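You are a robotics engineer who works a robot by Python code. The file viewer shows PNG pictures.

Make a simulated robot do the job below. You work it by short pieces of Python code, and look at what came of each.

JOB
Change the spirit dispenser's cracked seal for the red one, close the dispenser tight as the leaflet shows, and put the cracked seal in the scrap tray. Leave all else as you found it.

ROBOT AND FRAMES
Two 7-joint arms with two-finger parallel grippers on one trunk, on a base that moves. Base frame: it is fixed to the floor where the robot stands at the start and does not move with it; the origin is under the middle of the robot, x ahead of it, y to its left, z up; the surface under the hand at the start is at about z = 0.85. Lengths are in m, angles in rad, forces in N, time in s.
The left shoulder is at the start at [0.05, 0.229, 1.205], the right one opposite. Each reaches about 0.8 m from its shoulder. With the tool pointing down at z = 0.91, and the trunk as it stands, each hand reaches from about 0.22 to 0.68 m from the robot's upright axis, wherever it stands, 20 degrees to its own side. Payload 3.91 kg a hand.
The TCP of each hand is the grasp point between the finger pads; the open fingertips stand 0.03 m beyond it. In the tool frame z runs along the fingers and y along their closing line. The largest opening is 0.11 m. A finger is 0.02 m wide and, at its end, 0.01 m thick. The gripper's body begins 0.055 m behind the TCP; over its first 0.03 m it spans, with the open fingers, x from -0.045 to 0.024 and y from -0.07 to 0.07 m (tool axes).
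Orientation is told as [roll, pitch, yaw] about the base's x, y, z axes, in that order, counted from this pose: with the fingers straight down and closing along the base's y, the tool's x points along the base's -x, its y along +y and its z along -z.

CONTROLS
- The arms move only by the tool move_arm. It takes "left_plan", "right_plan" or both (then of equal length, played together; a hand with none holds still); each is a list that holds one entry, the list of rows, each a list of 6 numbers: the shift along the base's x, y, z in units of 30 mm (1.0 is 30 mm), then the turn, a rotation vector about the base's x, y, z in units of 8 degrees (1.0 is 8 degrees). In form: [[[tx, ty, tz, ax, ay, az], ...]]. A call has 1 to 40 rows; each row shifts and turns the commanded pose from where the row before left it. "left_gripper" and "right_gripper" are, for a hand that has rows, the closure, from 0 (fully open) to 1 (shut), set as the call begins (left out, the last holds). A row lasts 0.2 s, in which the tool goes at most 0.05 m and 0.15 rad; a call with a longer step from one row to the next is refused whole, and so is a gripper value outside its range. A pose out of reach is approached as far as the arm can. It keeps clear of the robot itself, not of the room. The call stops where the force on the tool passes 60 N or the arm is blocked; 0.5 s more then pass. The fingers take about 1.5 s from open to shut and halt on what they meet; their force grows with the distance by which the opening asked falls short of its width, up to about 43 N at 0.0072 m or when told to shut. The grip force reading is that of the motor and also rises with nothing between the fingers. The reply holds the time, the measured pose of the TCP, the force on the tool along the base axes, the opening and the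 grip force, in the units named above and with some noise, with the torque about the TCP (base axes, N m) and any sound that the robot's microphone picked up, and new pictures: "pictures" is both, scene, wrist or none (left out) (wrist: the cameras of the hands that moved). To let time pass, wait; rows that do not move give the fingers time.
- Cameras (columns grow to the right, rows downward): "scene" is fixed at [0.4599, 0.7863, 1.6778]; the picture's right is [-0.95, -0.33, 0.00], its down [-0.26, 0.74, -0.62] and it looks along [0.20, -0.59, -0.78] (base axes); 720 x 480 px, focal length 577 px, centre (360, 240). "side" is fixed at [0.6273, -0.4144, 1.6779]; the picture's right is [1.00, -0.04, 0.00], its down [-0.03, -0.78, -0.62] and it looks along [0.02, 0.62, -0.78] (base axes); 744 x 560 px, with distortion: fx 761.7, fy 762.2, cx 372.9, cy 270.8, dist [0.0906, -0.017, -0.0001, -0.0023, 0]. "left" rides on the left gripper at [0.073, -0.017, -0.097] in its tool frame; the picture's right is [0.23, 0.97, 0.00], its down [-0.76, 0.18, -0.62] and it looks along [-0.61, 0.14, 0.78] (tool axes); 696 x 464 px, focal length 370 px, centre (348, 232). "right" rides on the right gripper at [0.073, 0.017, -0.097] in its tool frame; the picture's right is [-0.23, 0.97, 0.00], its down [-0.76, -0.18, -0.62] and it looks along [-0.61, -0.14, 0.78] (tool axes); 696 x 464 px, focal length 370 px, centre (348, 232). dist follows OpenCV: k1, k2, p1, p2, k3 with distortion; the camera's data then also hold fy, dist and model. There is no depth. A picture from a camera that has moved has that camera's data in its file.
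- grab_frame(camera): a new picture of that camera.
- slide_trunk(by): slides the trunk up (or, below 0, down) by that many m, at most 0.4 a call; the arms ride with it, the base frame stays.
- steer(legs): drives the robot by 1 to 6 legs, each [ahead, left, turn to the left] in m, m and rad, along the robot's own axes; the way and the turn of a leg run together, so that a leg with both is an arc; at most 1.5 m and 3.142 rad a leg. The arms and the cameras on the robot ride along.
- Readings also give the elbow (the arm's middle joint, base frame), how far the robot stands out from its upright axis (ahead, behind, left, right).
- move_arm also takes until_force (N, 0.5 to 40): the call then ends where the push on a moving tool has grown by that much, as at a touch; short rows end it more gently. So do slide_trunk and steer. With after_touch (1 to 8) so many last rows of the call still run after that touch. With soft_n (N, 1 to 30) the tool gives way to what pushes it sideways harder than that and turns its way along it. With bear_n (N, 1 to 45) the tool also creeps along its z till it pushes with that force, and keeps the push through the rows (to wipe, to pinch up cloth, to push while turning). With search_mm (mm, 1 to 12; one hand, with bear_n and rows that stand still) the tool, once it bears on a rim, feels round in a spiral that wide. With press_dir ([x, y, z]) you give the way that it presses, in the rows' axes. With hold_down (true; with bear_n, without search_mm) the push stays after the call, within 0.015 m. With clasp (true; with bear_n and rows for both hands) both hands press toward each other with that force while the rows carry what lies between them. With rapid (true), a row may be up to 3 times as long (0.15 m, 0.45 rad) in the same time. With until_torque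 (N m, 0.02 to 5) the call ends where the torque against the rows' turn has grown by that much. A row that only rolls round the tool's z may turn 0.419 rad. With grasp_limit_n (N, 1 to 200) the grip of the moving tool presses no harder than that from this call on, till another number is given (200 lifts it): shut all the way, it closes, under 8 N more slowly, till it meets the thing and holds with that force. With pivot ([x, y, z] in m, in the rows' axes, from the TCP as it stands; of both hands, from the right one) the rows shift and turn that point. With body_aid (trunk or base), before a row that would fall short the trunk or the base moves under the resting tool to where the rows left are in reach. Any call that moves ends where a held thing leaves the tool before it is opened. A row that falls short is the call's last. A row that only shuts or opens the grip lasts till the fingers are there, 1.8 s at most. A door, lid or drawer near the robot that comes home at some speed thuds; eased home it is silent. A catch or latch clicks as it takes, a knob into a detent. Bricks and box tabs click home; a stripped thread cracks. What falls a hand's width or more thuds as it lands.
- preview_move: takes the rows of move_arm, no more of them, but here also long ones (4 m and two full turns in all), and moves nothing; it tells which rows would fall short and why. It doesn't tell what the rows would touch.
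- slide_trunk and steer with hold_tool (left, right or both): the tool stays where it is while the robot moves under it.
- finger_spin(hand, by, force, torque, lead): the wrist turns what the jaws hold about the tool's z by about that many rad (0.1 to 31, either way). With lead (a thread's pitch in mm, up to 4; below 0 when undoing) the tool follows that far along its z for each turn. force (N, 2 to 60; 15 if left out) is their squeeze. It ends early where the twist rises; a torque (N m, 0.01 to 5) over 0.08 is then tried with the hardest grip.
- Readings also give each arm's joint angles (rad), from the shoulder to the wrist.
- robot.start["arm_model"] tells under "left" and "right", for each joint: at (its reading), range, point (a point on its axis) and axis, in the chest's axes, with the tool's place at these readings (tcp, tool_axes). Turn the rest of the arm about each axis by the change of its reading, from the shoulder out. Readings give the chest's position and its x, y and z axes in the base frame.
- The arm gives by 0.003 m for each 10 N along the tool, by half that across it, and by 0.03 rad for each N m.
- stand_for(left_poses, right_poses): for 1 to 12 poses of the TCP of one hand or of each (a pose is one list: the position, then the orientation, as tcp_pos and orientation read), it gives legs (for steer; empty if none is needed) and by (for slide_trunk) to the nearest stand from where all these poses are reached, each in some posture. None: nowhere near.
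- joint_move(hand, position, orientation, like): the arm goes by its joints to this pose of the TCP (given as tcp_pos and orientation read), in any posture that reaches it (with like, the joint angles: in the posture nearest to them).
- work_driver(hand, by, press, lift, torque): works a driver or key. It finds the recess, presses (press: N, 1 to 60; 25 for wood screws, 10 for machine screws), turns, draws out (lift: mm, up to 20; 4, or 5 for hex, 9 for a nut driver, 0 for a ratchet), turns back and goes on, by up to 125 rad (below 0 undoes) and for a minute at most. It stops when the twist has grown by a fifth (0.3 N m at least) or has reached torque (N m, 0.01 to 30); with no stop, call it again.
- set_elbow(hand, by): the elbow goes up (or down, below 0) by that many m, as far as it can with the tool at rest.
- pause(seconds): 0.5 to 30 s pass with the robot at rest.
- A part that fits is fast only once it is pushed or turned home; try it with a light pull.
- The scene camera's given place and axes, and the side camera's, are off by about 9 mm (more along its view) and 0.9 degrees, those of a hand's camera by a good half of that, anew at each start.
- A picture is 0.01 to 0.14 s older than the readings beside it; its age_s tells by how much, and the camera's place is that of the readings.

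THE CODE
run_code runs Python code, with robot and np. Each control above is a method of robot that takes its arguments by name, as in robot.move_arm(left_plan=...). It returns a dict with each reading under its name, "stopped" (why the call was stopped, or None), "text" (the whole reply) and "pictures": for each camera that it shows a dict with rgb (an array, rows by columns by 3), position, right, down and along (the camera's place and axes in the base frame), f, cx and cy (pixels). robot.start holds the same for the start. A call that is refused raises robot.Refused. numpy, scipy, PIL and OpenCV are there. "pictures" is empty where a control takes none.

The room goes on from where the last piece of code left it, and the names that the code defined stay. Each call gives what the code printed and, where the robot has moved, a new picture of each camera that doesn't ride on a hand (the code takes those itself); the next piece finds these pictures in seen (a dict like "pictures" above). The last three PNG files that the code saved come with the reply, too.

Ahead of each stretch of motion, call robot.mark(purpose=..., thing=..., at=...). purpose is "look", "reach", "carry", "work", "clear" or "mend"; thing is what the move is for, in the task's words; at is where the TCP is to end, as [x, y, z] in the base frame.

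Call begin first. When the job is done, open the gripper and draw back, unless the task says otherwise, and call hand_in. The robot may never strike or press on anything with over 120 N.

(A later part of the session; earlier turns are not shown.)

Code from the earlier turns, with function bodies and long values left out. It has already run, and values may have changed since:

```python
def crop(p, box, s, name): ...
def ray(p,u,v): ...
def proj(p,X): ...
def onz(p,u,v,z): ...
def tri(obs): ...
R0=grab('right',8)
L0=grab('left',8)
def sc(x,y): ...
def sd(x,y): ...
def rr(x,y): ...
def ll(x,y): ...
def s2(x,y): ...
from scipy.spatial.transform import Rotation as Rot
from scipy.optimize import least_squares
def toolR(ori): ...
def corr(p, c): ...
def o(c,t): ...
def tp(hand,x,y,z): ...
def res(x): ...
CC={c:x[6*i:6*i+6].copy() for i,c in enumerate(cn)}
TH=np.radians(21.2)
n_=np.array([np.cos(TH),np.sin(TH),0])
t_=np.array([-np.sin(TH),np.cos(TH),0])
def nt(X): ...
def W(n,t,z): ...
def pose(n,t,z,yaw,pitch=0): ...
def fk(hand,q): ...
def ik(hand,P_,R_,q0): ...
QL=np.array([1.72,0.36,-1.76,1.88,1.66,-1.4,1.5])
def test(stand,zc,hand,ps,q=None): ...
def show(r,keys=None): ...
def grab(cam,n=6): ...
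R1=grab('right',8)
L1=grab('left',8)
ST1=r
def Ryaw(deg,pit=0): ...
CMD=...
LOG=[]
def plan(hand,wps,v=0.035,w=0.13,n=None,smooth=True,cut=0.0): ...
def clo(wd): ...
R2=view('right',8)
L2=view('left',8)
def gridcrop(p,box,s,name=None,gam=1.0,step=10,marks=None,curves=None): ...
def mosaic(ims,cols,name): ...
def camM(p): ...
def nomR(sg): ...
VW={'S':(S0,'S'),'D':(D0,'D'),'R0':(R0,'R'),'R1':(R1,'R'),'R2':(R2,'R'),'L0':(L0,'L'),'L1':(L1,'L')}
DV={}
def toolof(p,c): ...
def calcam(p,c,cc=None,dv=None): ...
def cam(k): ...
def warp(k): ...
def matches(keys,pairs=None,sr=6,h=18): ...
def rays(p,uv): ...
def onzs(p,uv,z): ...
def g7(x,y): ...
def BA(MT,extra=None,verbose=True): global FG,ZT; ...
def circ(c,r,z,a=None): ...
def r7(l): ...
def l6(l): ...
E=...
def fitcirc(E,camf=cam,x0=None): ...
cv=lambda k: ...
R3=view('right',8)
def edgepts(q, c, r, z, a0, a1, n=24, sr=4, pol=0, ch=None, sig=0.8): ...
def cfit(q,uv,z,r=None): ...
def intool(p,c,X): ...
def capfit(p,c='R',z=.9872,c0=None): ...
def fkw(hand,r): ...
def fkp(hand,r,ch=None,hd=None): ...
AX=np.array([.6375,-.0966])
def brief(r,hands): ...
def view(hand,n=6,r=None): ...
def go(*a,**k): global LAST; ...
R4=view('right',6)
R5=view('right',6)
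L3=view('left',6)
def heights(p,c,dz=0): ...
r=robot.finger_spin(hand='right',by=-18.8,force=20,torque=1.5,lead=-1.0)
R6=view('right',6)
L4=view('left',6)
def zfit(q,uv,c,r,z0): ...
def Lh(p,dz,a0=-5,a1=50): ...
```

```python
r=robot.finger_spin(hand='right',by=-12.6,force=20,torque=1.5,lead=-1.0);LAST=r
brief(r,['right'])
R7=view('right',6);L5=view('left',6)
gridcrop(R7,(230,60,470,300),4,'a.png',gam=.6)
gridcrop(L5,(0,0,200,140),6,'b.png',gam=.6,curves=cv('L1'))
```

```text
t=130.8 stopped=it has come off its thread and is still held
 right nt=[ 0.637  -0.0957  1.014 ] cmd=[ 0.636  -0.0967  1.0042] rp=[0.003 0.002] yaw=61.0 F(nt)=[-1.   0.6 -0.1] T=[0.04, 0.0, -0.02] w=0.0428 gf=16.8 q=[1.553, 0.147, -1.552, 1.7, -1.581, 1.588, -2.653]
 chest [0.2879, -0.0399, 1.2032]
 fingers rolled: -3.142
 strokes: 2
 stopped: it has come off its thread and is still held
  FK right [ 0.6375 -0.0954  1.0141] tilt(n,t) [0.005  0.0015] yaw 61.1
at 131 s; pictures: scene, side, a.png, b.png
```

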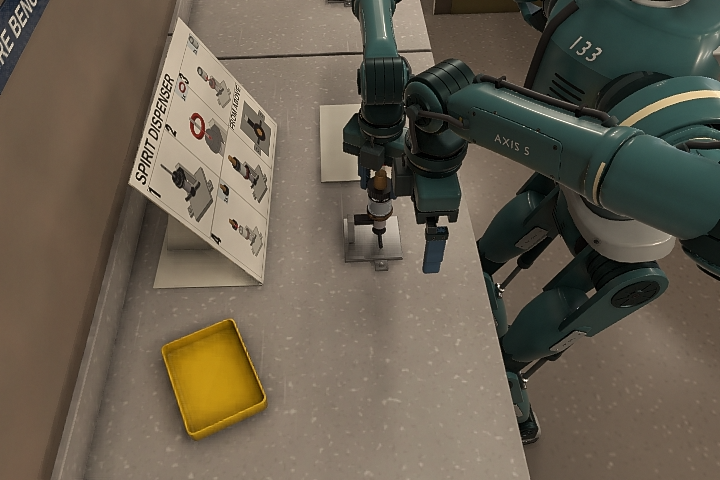

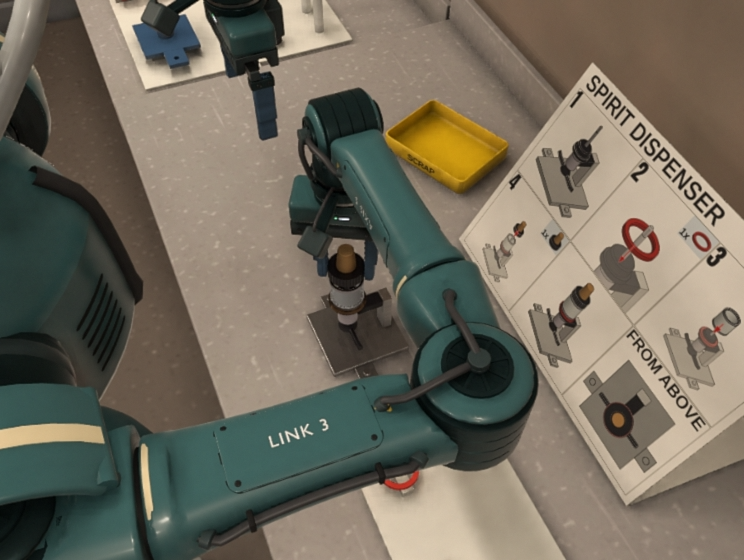

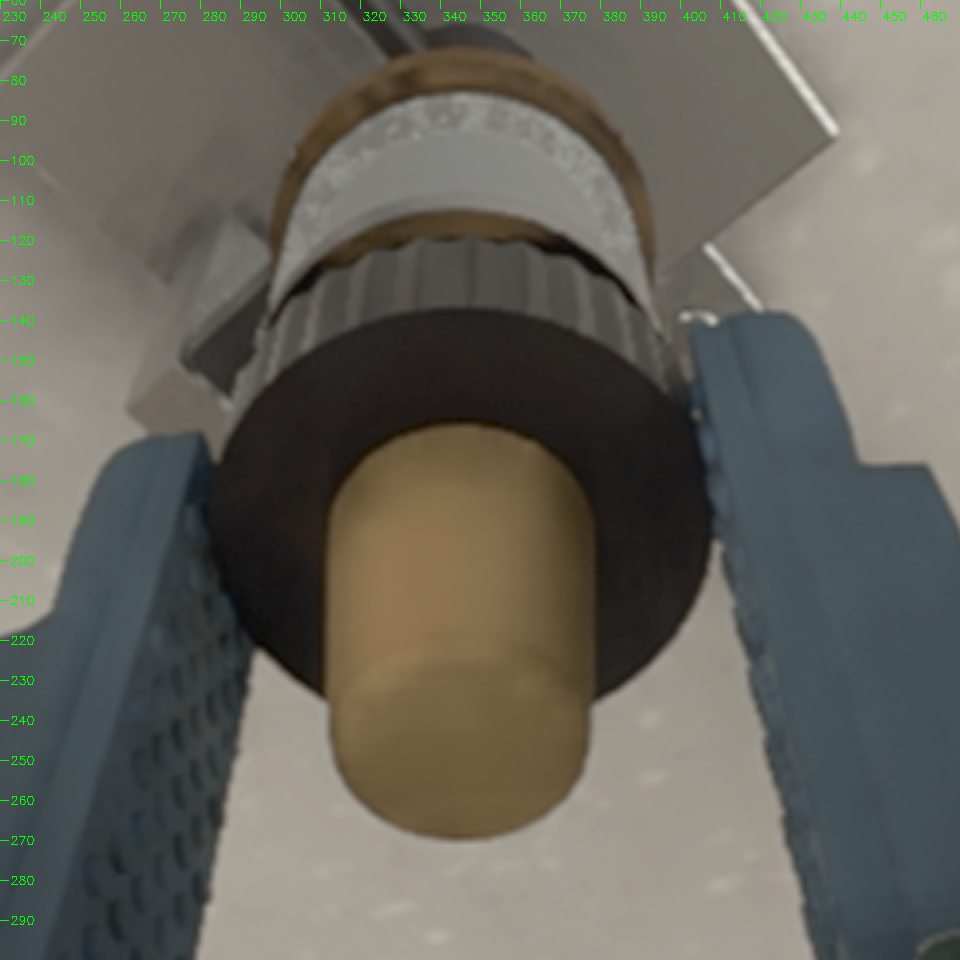

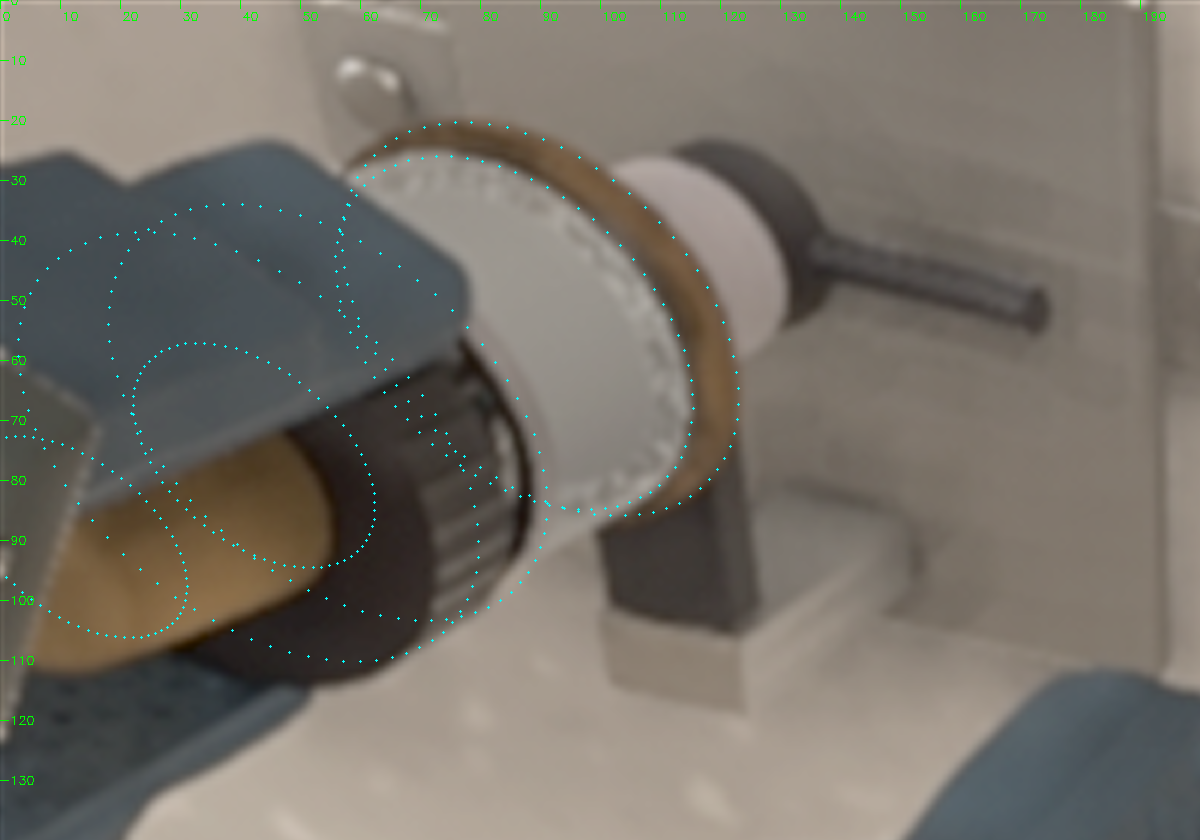

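```python
CAPOFF=dict(r={k:v for k,v in r.items() if k!='pictures'},pose=fkp('right',r),pic=R7)
p,R=fkp('right',r);CMD['right']=[p,Ryaw(61)]
park=W(.575,-.505,1.06)
wps=[(p+[0,0,.045],None),(W(.62,-.2,1.065),Ryaw(45)),(park,Ryaw(-10))]
rows,_=plan('right',wps,cut=.4)
print(robot.preview_move(right_plan=[rows])['text'])
print(np.round(np.array(rows)[:6],2))
```

```text
every row is in reach
[[ 0.   -0.    0.4   0.    0.    0.  ]
 [ 0.01 -0.04  0.86  0.    0.    0.  ]
 [ 0.21 -1.02  0.3   0.    0.   -0.61]
 [ 0.23 -1.12  0.06  0.    0.   -0.65]
 [ 0.23 -1.12  0.06  0.    0.   -0.65]
 [ 0.25 -1.12 -0.    0.    0.   -0.75]]
at 131 s; pictures: scene, side
```

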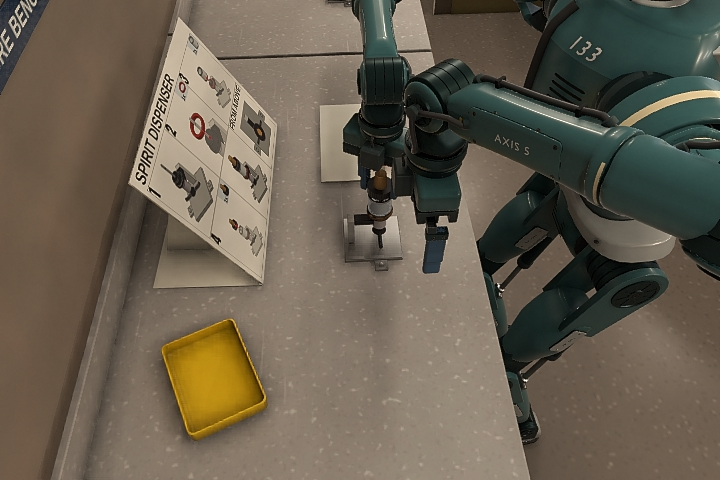

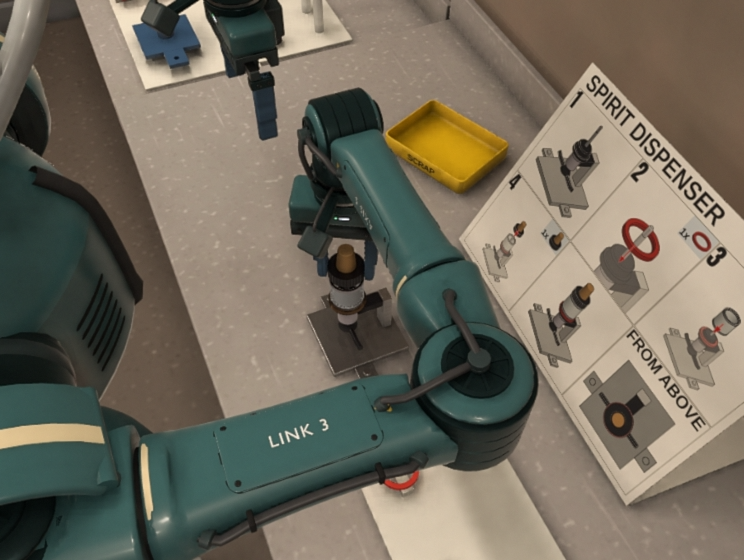

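```python
def plan(hand,wps,v=0.035,w=0.13,n=None,smooth=True,cut=0.0):
    p0,R0_=CMD[hand]
    Ps=[p0]+[np.array(a[0],float) for a in wps]; Rs=[R0_]; Vs=[a[2] if len(a)>2 else v for a in wps]
    for a in wps: Rs.append(Rs[-1] if a[1] is None else a[1])
    dp=[Ps[0]];dR=[Rs[0]];c=[0]
    for i in range(1,len(Ps)):
        rv=Rot.from_matrix(Rs[i]@Rs[i-1].T).as_rotvec()
        L=max(np.linalg.norm(Ps[i]-Ps[i-1])/Vs[i-1],np.linalg.norm(rv)/w,1e-3); m=max(2,int(L*40))
        for s in np.linspace(0,1,m+1)[1:]:
            dp.append(Ps[i-1]+(Ps[i]-Ps[i-1])*s); dR.append(Rot.from_rotvec(rv*s).as_matrix()@Rs[i-1]); c.append(c[-1]+L/m)
    dp=np.array(dp);c=np.array(c)
    if cut>0:
        k=int(cut*40); q=dp.copy()
        for i in range(len(dp)):
            h=min(k,i,len(dp)-1-i); q[i]=dp[i-h:i+h+1].mean(0)
        dp=q
    dr=Rot.from_matrix(np.array(dR))
    N=n or max(1,int(np.ceil(c[-1]))+(2 if smooth and c[-1]>1 else 0))
    wt=np.ones(N)
    if smooth and N>=4: wt[0]=wt[-1]=.35; wt[1]=wt[-2]=.75
    elif smooth and N==3: wt[0]=wt[-1]=.6
    ss=np.cumsum(wt)/wt.sum()*c[-1]
    rows=[];pp=p0;RR=R0_
    for s in ss:
        f=np.interp(s,c,np.arange(len(c))); i=min(int(f),len(c)-2); a=f-i
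        p=dp[i]*(1-a)+dp[i+1]*a
        R=Rot.from_rotvec((dr[i+1]*dr[i].inv()).as_rotvec()*a).as_matrix()@dR[i]
        rows.append([float(z) for z in list((p-pp)/0.03)+list(Rot.from_matrix(R@RR.T).as_rotvec()/np.radians(8))]); pp=p;RR=R
    return rows,(pp,RR)
robot.mark(purpose='carry',thing="spirit dispenser's cap",at=list(park))
wps=[(p+[0,0,.022],None,.008),(p+[0,0,.042],None,.018),(W(.62,-.2,1.065),Ryaw(45)),(park,Ryaw(-10))]
r=go('right',wps,pk=dict(cut=.7))
R8=view('right',6);L6=view('left',6);D4=grab('side',8);S4=grab('scene',8)
gridcrop(R8,(230,60,470,300),3,'a.png',gam=.6)
gridcrop(L6,(0,0,200,140),6,'b.png',gam=.6)
mosaic([gridcrop(D4,(310,250,390,335),9,gam=.6),gridcrop(S4,(345,170,415,245),10,gam=.6)],2,'c.png')
```

```text
t=135.0 stopped=None
 right nt=[ 0.5743 -0.5065  1.0598] cmd=[ 0.575 -0.505  1.06 ] rp=[0.005 0.001] yaw=-9.9 F(nt)=[ 0.6  0.3 -0.3] T=[-0.01, -0.02, 0.0] w=0.0431 gf=41.6 q=[1.564, 1.545, -1.389, 2.22, -1.459, 1.707, -2.283]
 chest [0.2873, -0.0398, 1.2019]
 right joints allow a turn about the tool's z of: [5.236, -0.698]
  FK right [ 0.5748 -0.5061  1.0612] tilt(n,t) [0.0059 0.0021] yaw -9.9
at 135 s; pictures: scene, side, a.png, b.png, c.png
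```

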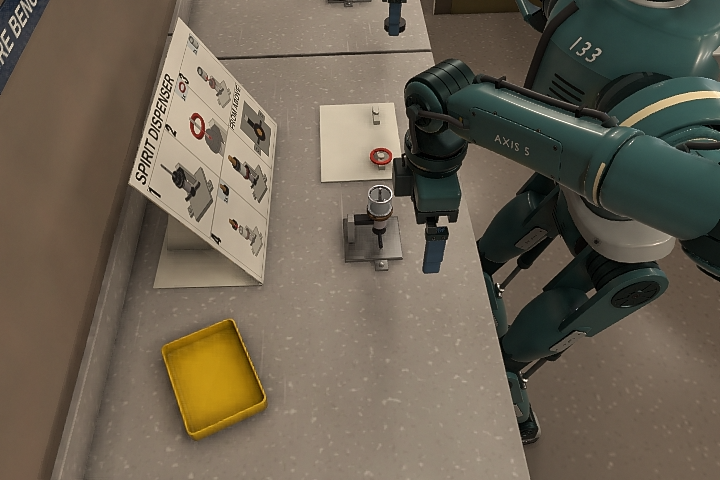

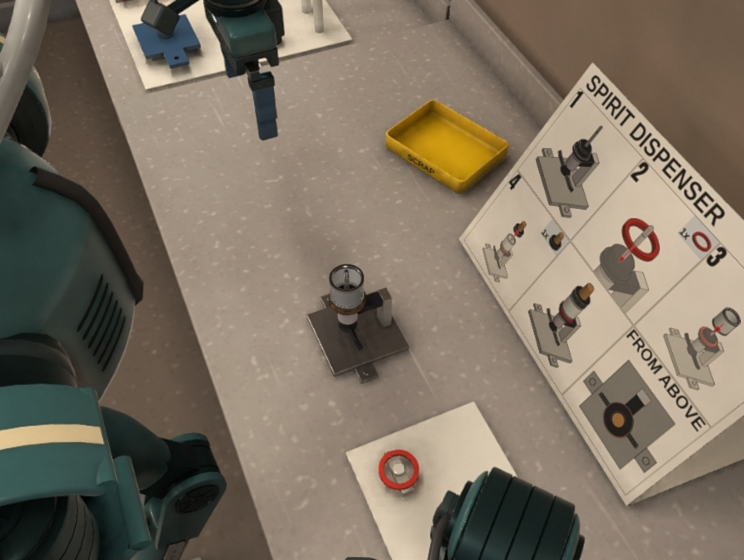

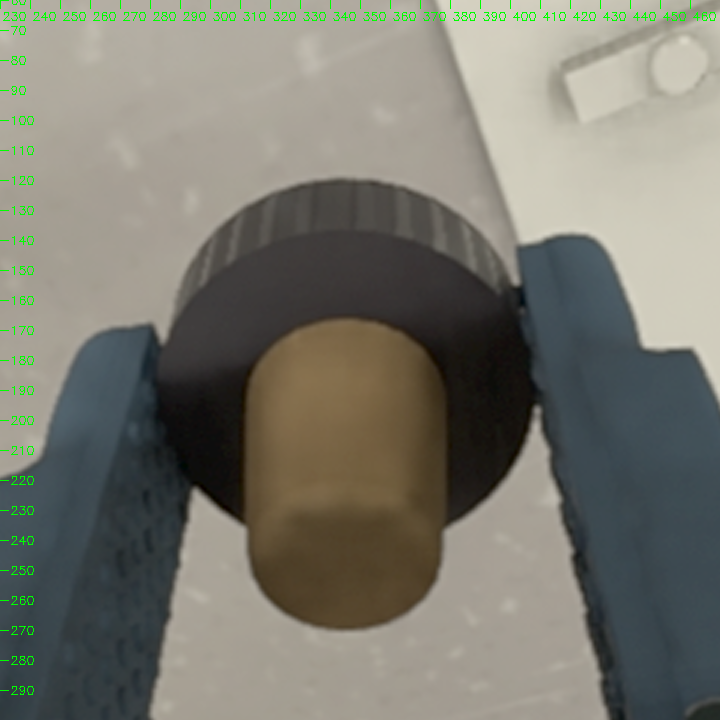

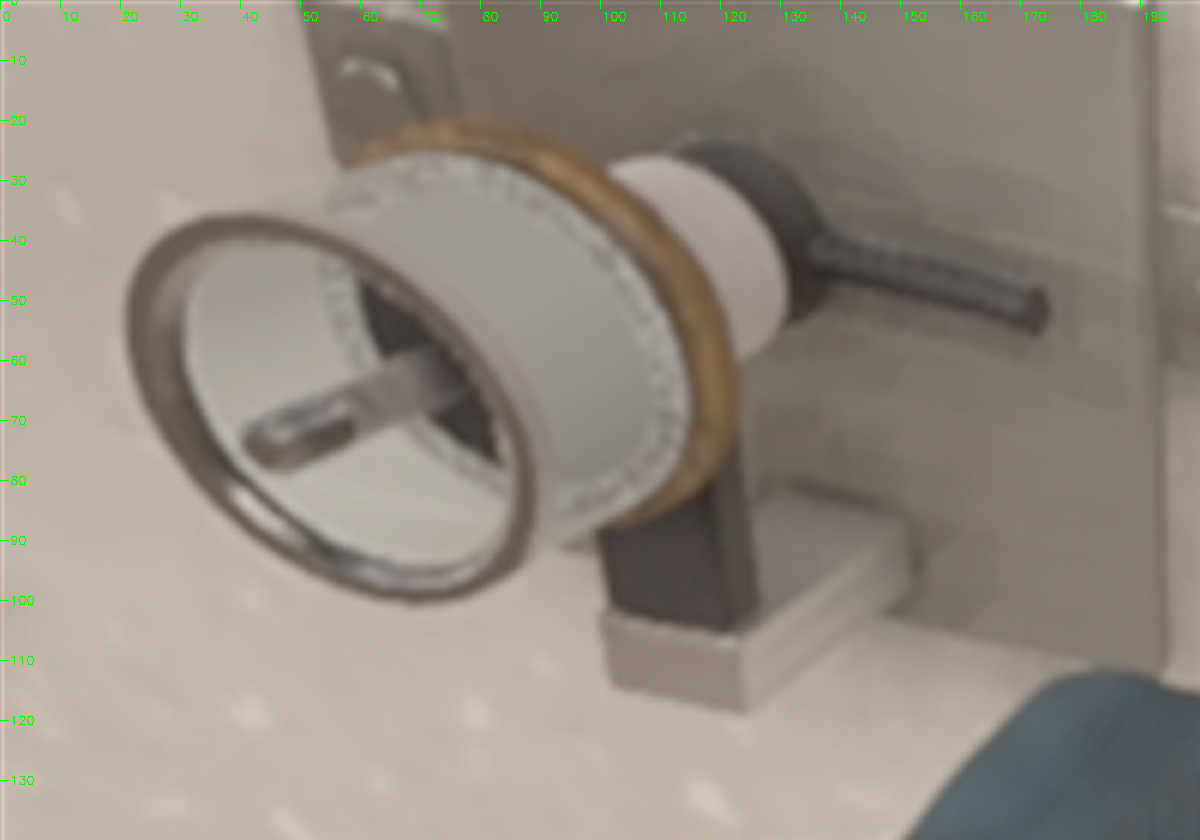

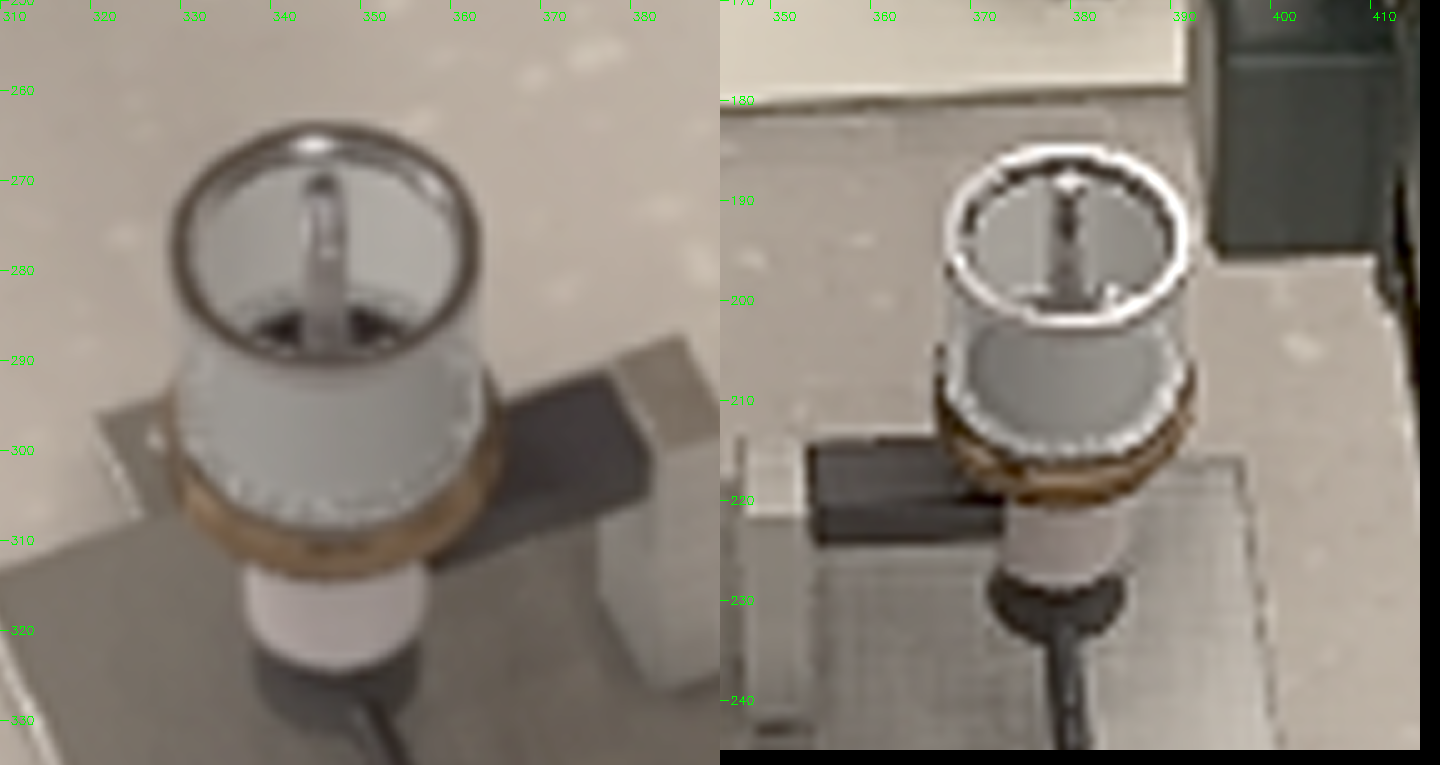

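```python
def fkp(hand,r):
    p,R,_=fk(hand,r[hand+'_joint angles']);A=np.array(r['chest axes']).T
    U,_,Vt=np.linalg.svd(A);A=U@Vt
    return A@p+np.array(r['chest position']),A@R
R0['cmd']=fkp('right',robot.start);L0['cmd']=fkp('left',robot.start)
R1['cmd']=fkp('right',ST1);L1['cmd']=fkp('left',ST1);R2['cmd']=fkp('right',LOG[0][3]);R3['cmd']=fkp('right',LOG[1][3])
R4['cmd']=fkp('right',LOG[2][3]);R7['cmd']=fkp('right',CAPOFF['r']);CAPOFF['pose']=R7['cmd']
R6['cmd']=(R6['cmd'][0]+[.0003,.0001,-.0008],R6['cmd'][1])
R8['cmd']=fkp('right',LAST);L6['cmd']=fkp('left',LAST)
VW['R6']=(R6,'R');VW['R8']=(R8,'R');VW['L6']=(L6,'L')
DV.clear()
for it in range(2):
    MT=matches(list(VW),sr=5); s=BA(MT,verbose=it==1)
cx_=fitcirc(E)
print('capoff',nt(CAPOFF['pose'][0]))
q=cam('L6')
print('rod top',nt(tri([(q,262/6,447/6),(corr(D4,CC['D']),310+321/9,250+182/9),(corr(S4,CC['S']),345+(1068-720)/10,170+182/10)])[0]))
for z in (.974,.976,.978):
    uv=edgepts(q,AX,.0202,z,-180,180,60,sr=3,pol=1);print(z,cfit(q,uv,z))
A=np.array(LAST['chest axes']).T;c=np.array(LAST['chest position'])
qa=np.array(LAST['left_joint angles']);q=QL
for it in range(3): q,e,er=ik('left',A.T@(W(.635,-.0966,1.065)-c),A.T@Ryaw(0),q)
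QL1=q;print(q)
for s in np.linspace(0,1,11):
    p,R,pp=fk('left',qa+(q-qa)*s); print(nt(A@p+c),np.round(R[:,2],2),np.round(nt(A@pp[3]+c),2))
```

```text
S [ 0.0051 -0.0105 -0.0074 -0.0018  0.0102  0.0221]
D [ 0.0032 -0.0013 -0.0024 -0.0005  0.0105 -0.0002]
R [ 0.0012  0.0001  0.0072  0.0027 -0.0017 -0.0039]
L [ 0.001   0.0049 -0.0033  0.0013 -0.0035  0.0037]
R0 [ 0.069   0.1504 -0.1188  0.142   0.4062  0.2991]
R1 [ 0.2783 -0.121  -1.0912  0.2474  0.1976  1.3835]
R2 [-0.5895 -0.209   0.2962 -0.0763  0.2265 -0.4534]
L0 [-0.0672  0.4283 -0.1208 -0.1519  0.6764 -0.1593]
L1 [ 0.2174  0.0689 -0.8166  0.1098 -0.1718  0.1166]
R3 [-0.7747 -0.0463 -0.0967 -1.0662 -0.4552 -1.4084]
R6 [-0.1237 -0.5302  0.2022 -0.4771 -0.0249 -0.3748]
R8 [ 0.2545  0.2062  0.8212  0.311  -0.4068  0.787 ]
L6 [ 0.2752  0.0803  0.7971  0.1514 -0.3873  0.0562]
zt 0.84966074343628 fg [0.0095 0.0011 0.03  ] rms 0.22505086623144888
finger res [-0.   0.   0.2 -0.3 -0.4  0.1  0.1  1.1 -0.4  0.   0.1  0.7  0.  -0.5
 -0.2  0.1 -0.  -0.5  0.1  0.3  0.  -0.   0.2  0.1  0.2 -1. ]
cork [ 0.6362 -0.0966  1.0168]
mat1 [ 0.572  -0.2468  0.8549]
mat2 [ 0.7407 -0.2482  0.8536]
mat3 [ 0.571  -0.4842  0.8549]
pl1 [ 0.5984 -0.048   0.8543]
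pl2 [ 0.5984 -0.1452  0.8557]
pl3 [ 0.7005 -0.1463  0.8572]
post [ 0.688  -0.0966  0.9152]
pl4 [ 0.7008 -0.0477  0.8576]
centre [ 0.6373 -0.0966] rms mm 0.22583839223188198
captop dia 0.0433 z 0.9884
capbot dia 0.0436 z 0.9750
corkbase dia 0.0228 z 0.9882
corktop dia 0.0190 z 1.0150
glassbot dia 0.0404 z 0.9382
seal dia 0.0457 z 0.9321
capoff [ 0.6378 -0.0954  1.0133]
rod top [ 0.6371 -0.0965  0.9872]
0.974 (array([ 0.6374, -0.0969]), np.float64(0.02055097503303654), np.float64(0.04373829330701906))
0.976 (array([ 0.6366, -0.0955]), np.float64(0.020384056895844268), np.float64(0.03995695367033786))
0.978 (array([ 0.6358, -0.0945]), np.float64(0.020158413929700476), np.float64(0.09574788499315881))
[ 1.9073  0.4167 -1.7638  1.9161  1.8443 -1.4211  1.4469]
[0.598  0.0932 1.1304] [ 0. -0. -1.] [0.41 0.32 1.38]
[0.6041 0.1507 1.1393] [ 0.07 -0.1  -0.99] [0.36 0.36 1.35]
[0.6039 0.1856 1.1315] [ 0.12 -0.23 -0.97] [0.32 0.38 1.3 ]
[0.6078 0.1921 1.1123] [ 0.15 -0.38 -0.91] [0.31 0.4  1.24]
[0.6191 0.1695 1.092 ] [ 0.13 -0.51 -0.85] [0.33 0.4  1.19]
[0.6338 0.1227 1.0791] [ 0.07 -0.61 -0.79] [0.37 0.39 1.15]
[0.6441 0.0611 1.0759] [-0.02 -0.65 -0.76] [0.42 0.37 1.13]
[ 0.6445 -0.003   1.078 ] [-0.11 -0.6  -0.79] [0.48 0.33 1.14]
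[ 0.6368 -0.0569  1.0779] [-0.16 -0.47 -0.87] [0.53 0.29 1.17]
[ 0.6297 -0.0901  1.0719] [-0.13 -0.26 -0.96] [0.57 0.25 1.23]
[ 0.635  -0.0966  1.065 ] [ 0.  0. -1.] [0.58 0.2  1.29]
at 135 s; pictures: none, as the robot has not moved
```

```python
AX=np.array([.6373,-.0966])
robot.mark(purpose='reach',thing="dispenser's glass",at=list(W(*AX,.981)))
r=robot.joint_move(hand='left',position=[float(a) for a in W(.6365,-.0966,1.06)],orientation=[0.,0.,float(TH)],like=[float(a) for a in QL1]);LAST=r
CMD['left']=[W(.6365,-.0966,1.06),Ryaw(0)]
brief(r,['left'])
L7=view('left',8);VW['L7']=(L7,'L')
crop(L7,(0,0,696,464),2,'a.png')
gridcrop(L7,(270,20,430,180),7,'b.png',gam=.6,curves=[proj(cam('L7'),circ(AX,.0203,.975)),proj(cam('L7'),circ(AX,.0228,.932))])
```

```text
Traceback (most recent call last):
  File "code29", line 4, in <module>
    r=robot.joint_move(hand='left',position=[float(a) for a in W(.6365,-.0966,1.06)],orientation=[0.,0.,float(TH)],like=[float(a) for a in QL1]);LAST=r
Refused: it found no way there; nothing moved
at 135 s; pictures: scene, side
```

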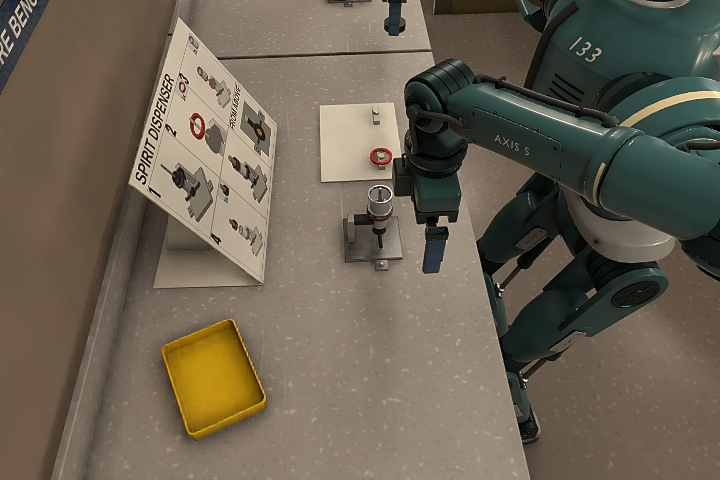

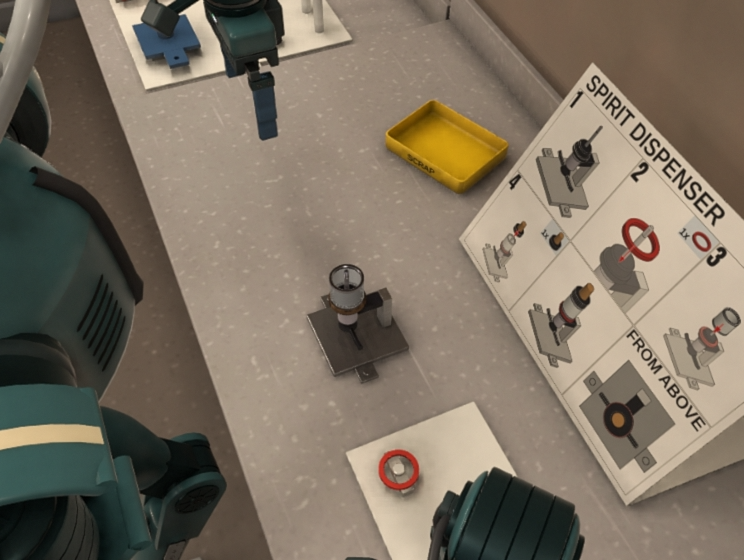

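```python
cands=[(.6365,-.0966,1.08,0),(.6365,-.0966,1.11,0),(.6365,-.0966,1.135,0),(.63,-.05,1.11,0),(.62,0.0,1.12,0),(.61,0.04,1.13,0)]
done=False
for (a,b,z,yw) in cands:
    q=QL1
    for it in range(3): q,e,er=ik('left',A.T@(W(a,b,z)-c),A.T@Ryaw(yw),q)
    try:
        r=robot.joint_move(hand='left',position=[float(k) for k in W(a,b,z)],orientation=[0.,0.,float(TH+np.radians(yw))],like=[float(k) for k in q]);LAST=r
        CMD['left']=[W(a,b,z),Ryaw(yw)];done=True;print('moved',a,b,z);brief(r,['left']);break
    except robot.Refused as ex: print((a,b,z),np.round(q,2),ex)
if done:
    L7=view('left',8);VW['L7']=(L7,'L')
    crop(L7,(0,0,696,464),2,'a.png')
```

```text
(0.6365, -0.0966, 1.08) [ 1.95  0.41 -1.76  1.9   1.89 -1.43  1.43] it found no way there; nothing moved
(0.6365, -0.0966, 1.11) [ 2.02  0.41 -1.75  1.87  1.97 -1.46  1.4 ] it found no way there; nothing moved
(0.6365, -0.0966, 1.135) [ 2.08  0.41 -1.75  1.84  2.03 -1.49  1.37] it found no way there; nothing moved
(0.63, -0.05, 1.11) [ 2.04  0.57 -1.77  1.98  1.96 -1.47  1.35] it found no way there; nothing moved
moved 0.62 0.0 1.12
t=140.3 stopped=None
 left nt=[0.6199 0.0001 1.1199] cmd=[0.62 0.   1.12] rp=[ 0.002 -0.002] yaw=0.3 F(nt)=[ 0.8  0.9 -0.1] T=[-0.02, 0.02, 0.02] w=0.1099 gf=0.2 q=[2.035, 0.744, -1.735, 2.073, 1.943, -1.546, 1.299]
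 chest [0.2875, -0.04, 1.2046]
  FK left [ 0.6198 -0.      1.1196] tilt(n,t) [-0.0006  0.0011] yaw 0.3
at 140 s; pictures: scene, side, a.png
```

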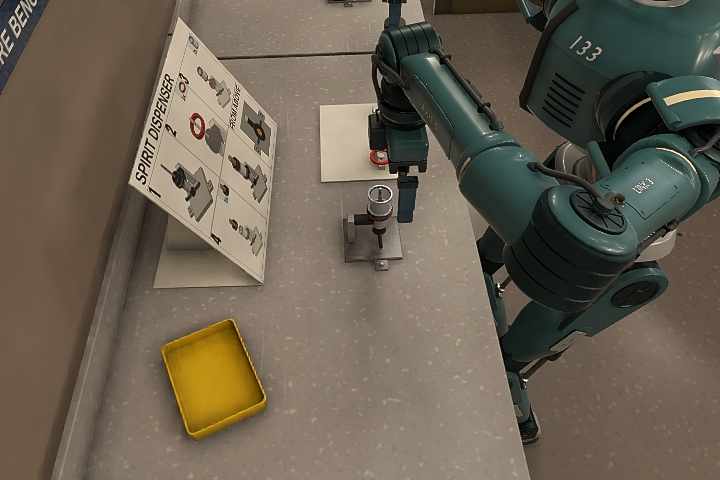

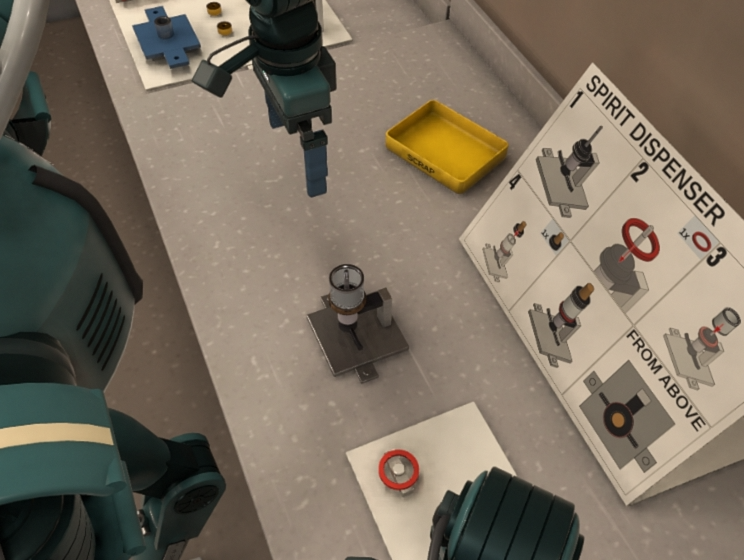

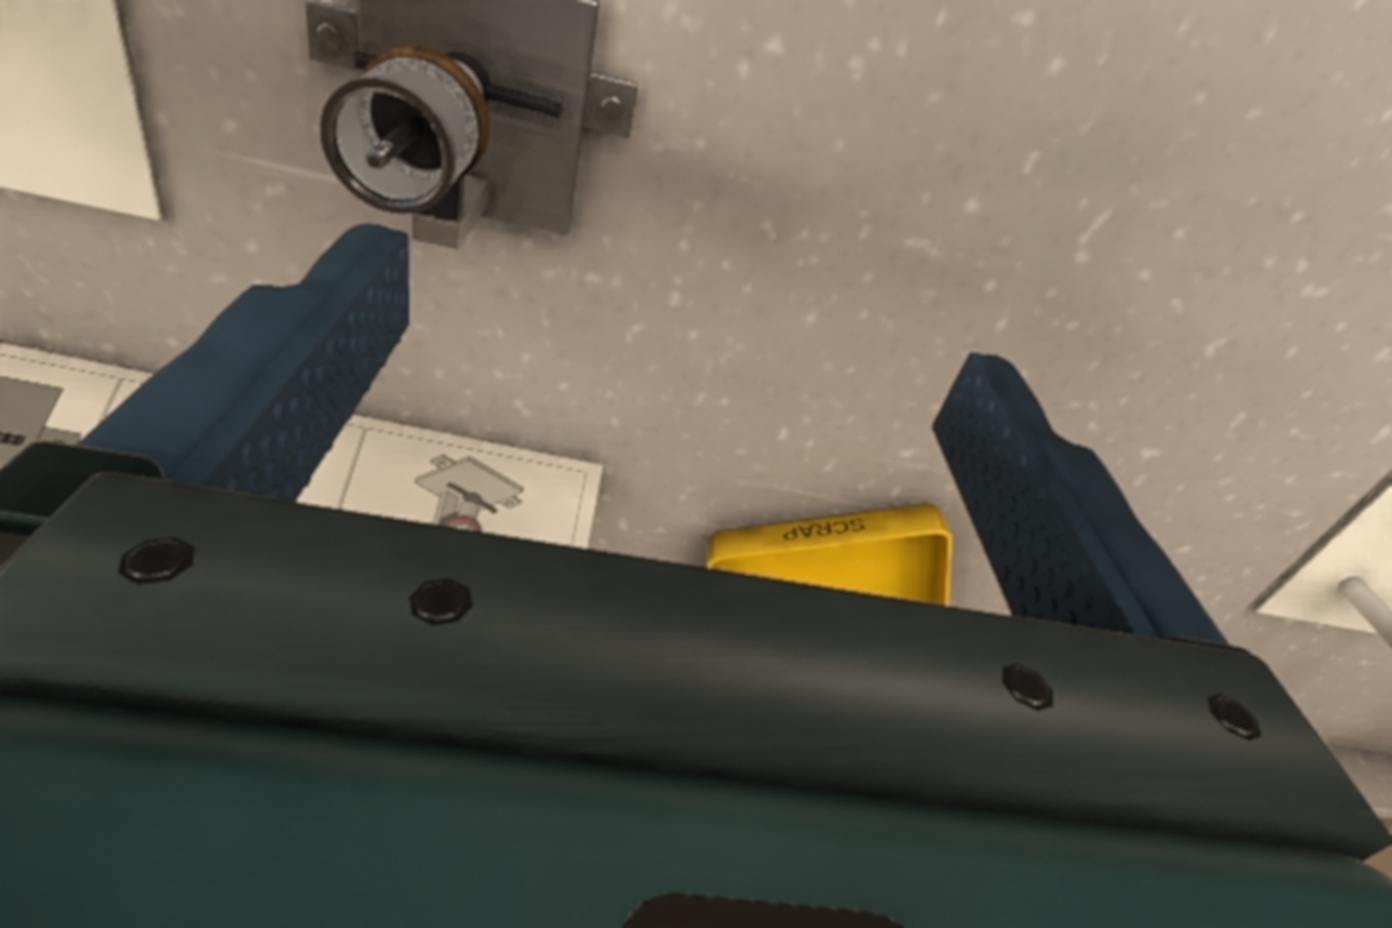

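```python
wps=[(W(.6365,-.092,1.045),Ryaw(0)),(W(*AX,1.02),None,.02),(W(*AX,.982),None,.014)]
r=go('left',wps,width=0.058,pk=dict(cut=.6))
L8=view('left',8);VW['L8']=(L8,'L')
q=cam('L8')
gridcrop(L8,(230,60,470,300),5,'a.png',gam=.6,curves=[proj(q,circ(AX,.0203,.975)),proj(q,circ(AX,.0228,.932))])
for z in (.974,.975,.976):
    uv=edgepts(q,AX,.0203,z,-180,180,60,sr=4,pol=1);ce,rr_,e=cfit(q,uv,z);print(z,ce,2*rr_,e,intool(L8,'L',W(*ce,z))*1000)
```

```text
t=142.6 stopped=None
 left nt=[ 0.6362 -0.097   0.9809] cmd=[ 0.6373 -0.0966  0.982 ] rp=[0.002 0.001] yaw=-0.2 F(nt)=[-0.4 -0.6  0.4] T=[-0.01, 0.0, 0.0] w=0.0584 gf=0.0 q=[1.765, 0.391, -1.885, 1.92, 1.662, -1.288, 1.482]
 chest [0.2871, -0.0404, 1.2029]
 left joints allow a turn about the tool's z of: [4.363, -1.571]
  FK left [ 0.6364 -0.0967  0.9811] tilt(n,t) [ 0.0014 -0.0002] yaw -0.2
0.974 [ 0.6371 -0.0965] 0.04146398323257885 0.03176504060953614 [-0.7825  0.1942  7.1274]
0.975 [ 0.6365 -0.0967] 0.04109060230138526 0.0361662316768728 [-0.1338  0.0463  6.128 ]
0.976 [ 0.6358 -0.0968] 0.040743082514326144 0.0317206902597858 [ 0.5532 -0.1041  5.1286]
at 143 s; pictures: scene, side, a.png
```

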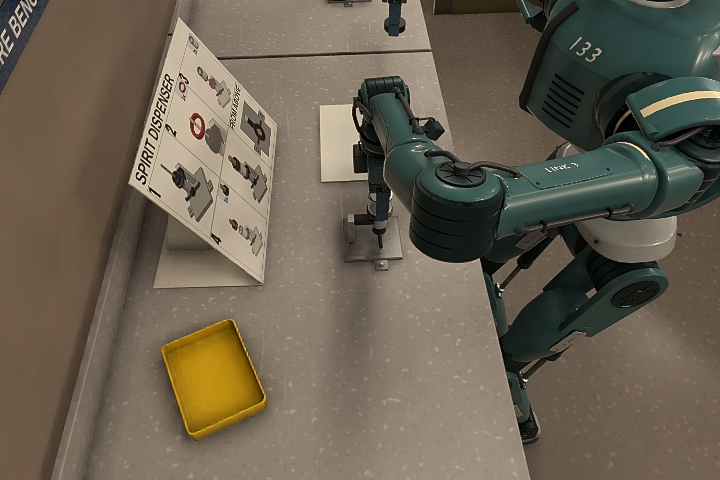

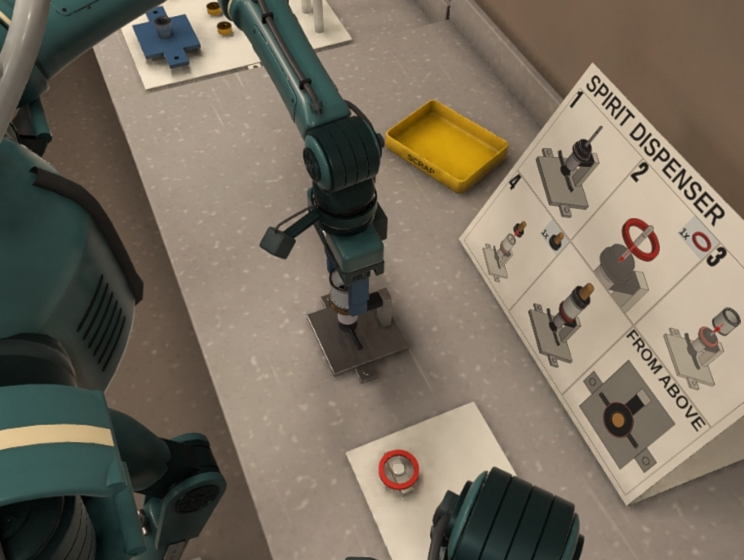

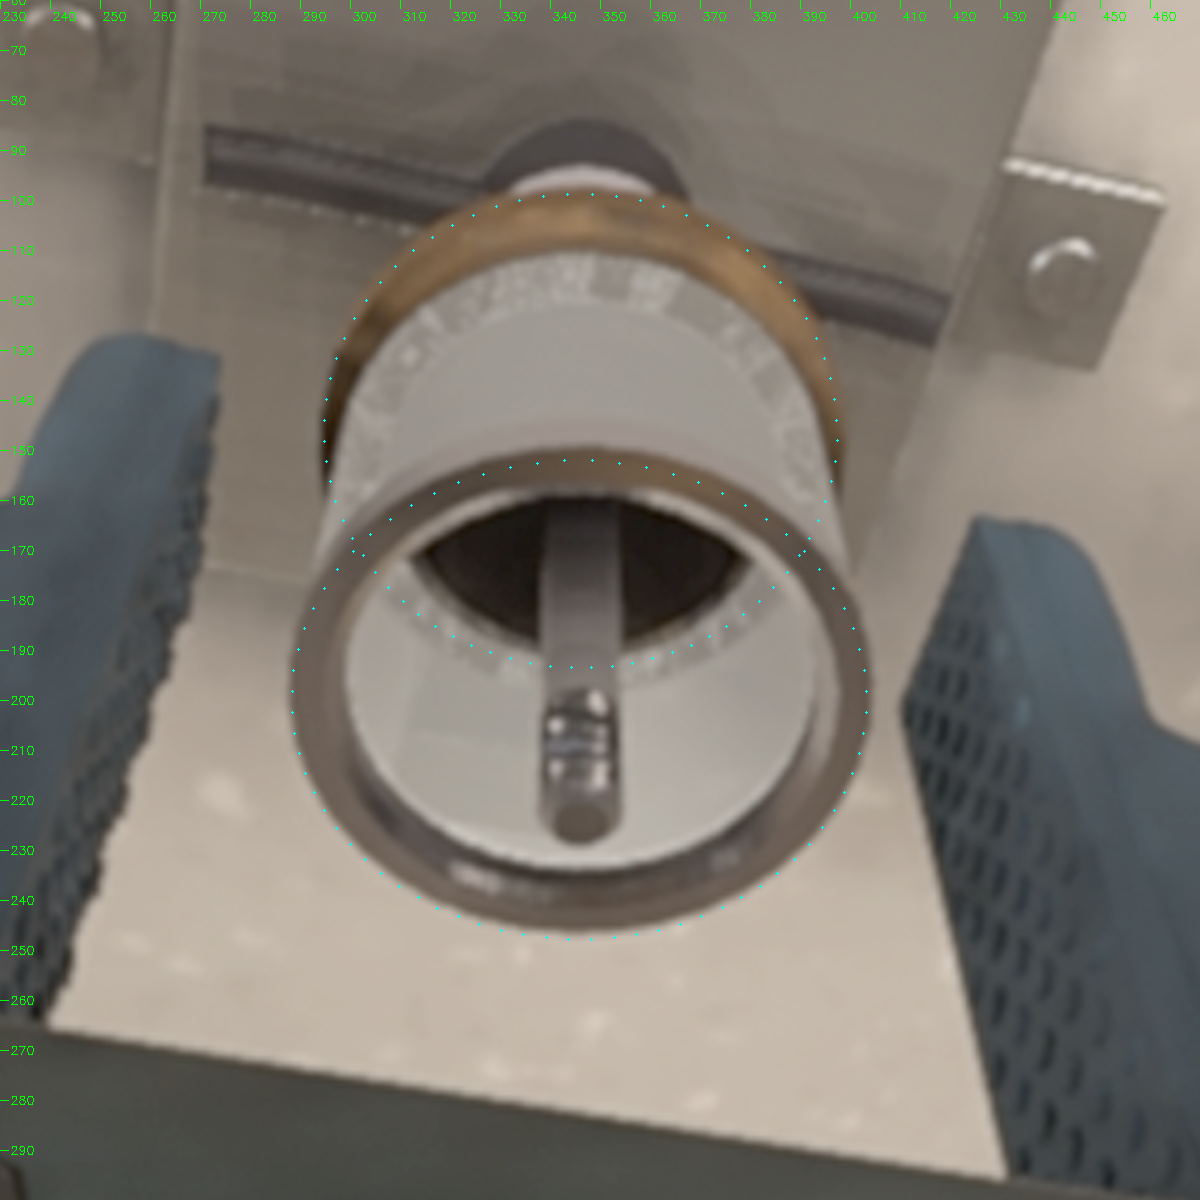

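```python
r=go('left',[],width=0.0,still=1,grasp_limit_n=14)
L9=view('left',6);GLASS0=dict(pose=fkp('left',r),pic=L9,w=r['left_grip_width'])
uv=edgepts(calcam(L9,'L'),AX,.0205,.975,-180,180,60,sr=4,pol=1);ce,rr_,e=cfit(calcam(L9,'L'),uv,.975);print(ce,2*rr_,e,intool(L9,'L',W(*ce,.975))*1000)
GP=np.array([.62,.055])
assert 0.036<r['left_grip_width']<0.043
robot.mark(purpose='carry',thing="dispenser's glass",at=list(W(*GP,.893)))
p=CMD['left'][0]
r=go('left',[(p+[0,0,.012],None,.006),(p+[0,0,.068],None,.02)])
L10=view('left',8);VW['L10']=(L10,'L')
gridcrop(L10,(230,20,470,280),4.5,'a.png',gam=.6)
```

```text
t=144.2 stopped=None
 left nt=[ 0.6361 -0.0971  0.981 ] cmd=[ 0.6373 -0.0966  0.982 ] rp=[0.002 0.001] yaw=-0.2 F(nt)=[ 0.5 -0.7 -0.1] T=[0.01, 0.01, 0.04] w=0.0408 gf=11.1 q=[1.765, 0.391, -1.885, 1.92, 1.662, -1.288, 1.484]
 chest [0.2871, -0.0404, 1.2029]
 left_mean force: [-0.19, -0.03, -0.12]
 right_mean force: [0.08, 0.03, -0.2]
 left joints allow a turn about the tool's z of: [4.363, -1.571]
  FK left [ 0.6364 -0.0967  0.9812] tilt(n,t) [ 0.0014 -0.0003] yaw -0.1
[ 0.6365 -0.0968] 0.04109747528982329 0.06371979599046652 [-0.1278 -0.1163  6.164 ]
t=146.0 stopped=None
 left nt=[ 0.6354 -0.097   1.0502] cmd=[ 0.6373 -0.0966  1.05  ] rp=[0.002 0.001] yaw=-0.2 F(nt)=[ 0.7 -0.4  0.6] T=[0.01, 0.01, 0.0] w=0.0408 gf=11.3 q=[1.876, 0.414, -1.785, 1.923, 1.805, -1.396, 1.452]
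 chest [0.2866, -0.0387, 1.2053]
 left joints allow a turn about the tool's z of: [4.363, -2.094]
  FK left [ 0.6353 -0.0952  1.0511] tilt(n,t) [ 0.0006 -0.0005] yaw -0.2
at 146 s; pictures: scene, side, a.png
```

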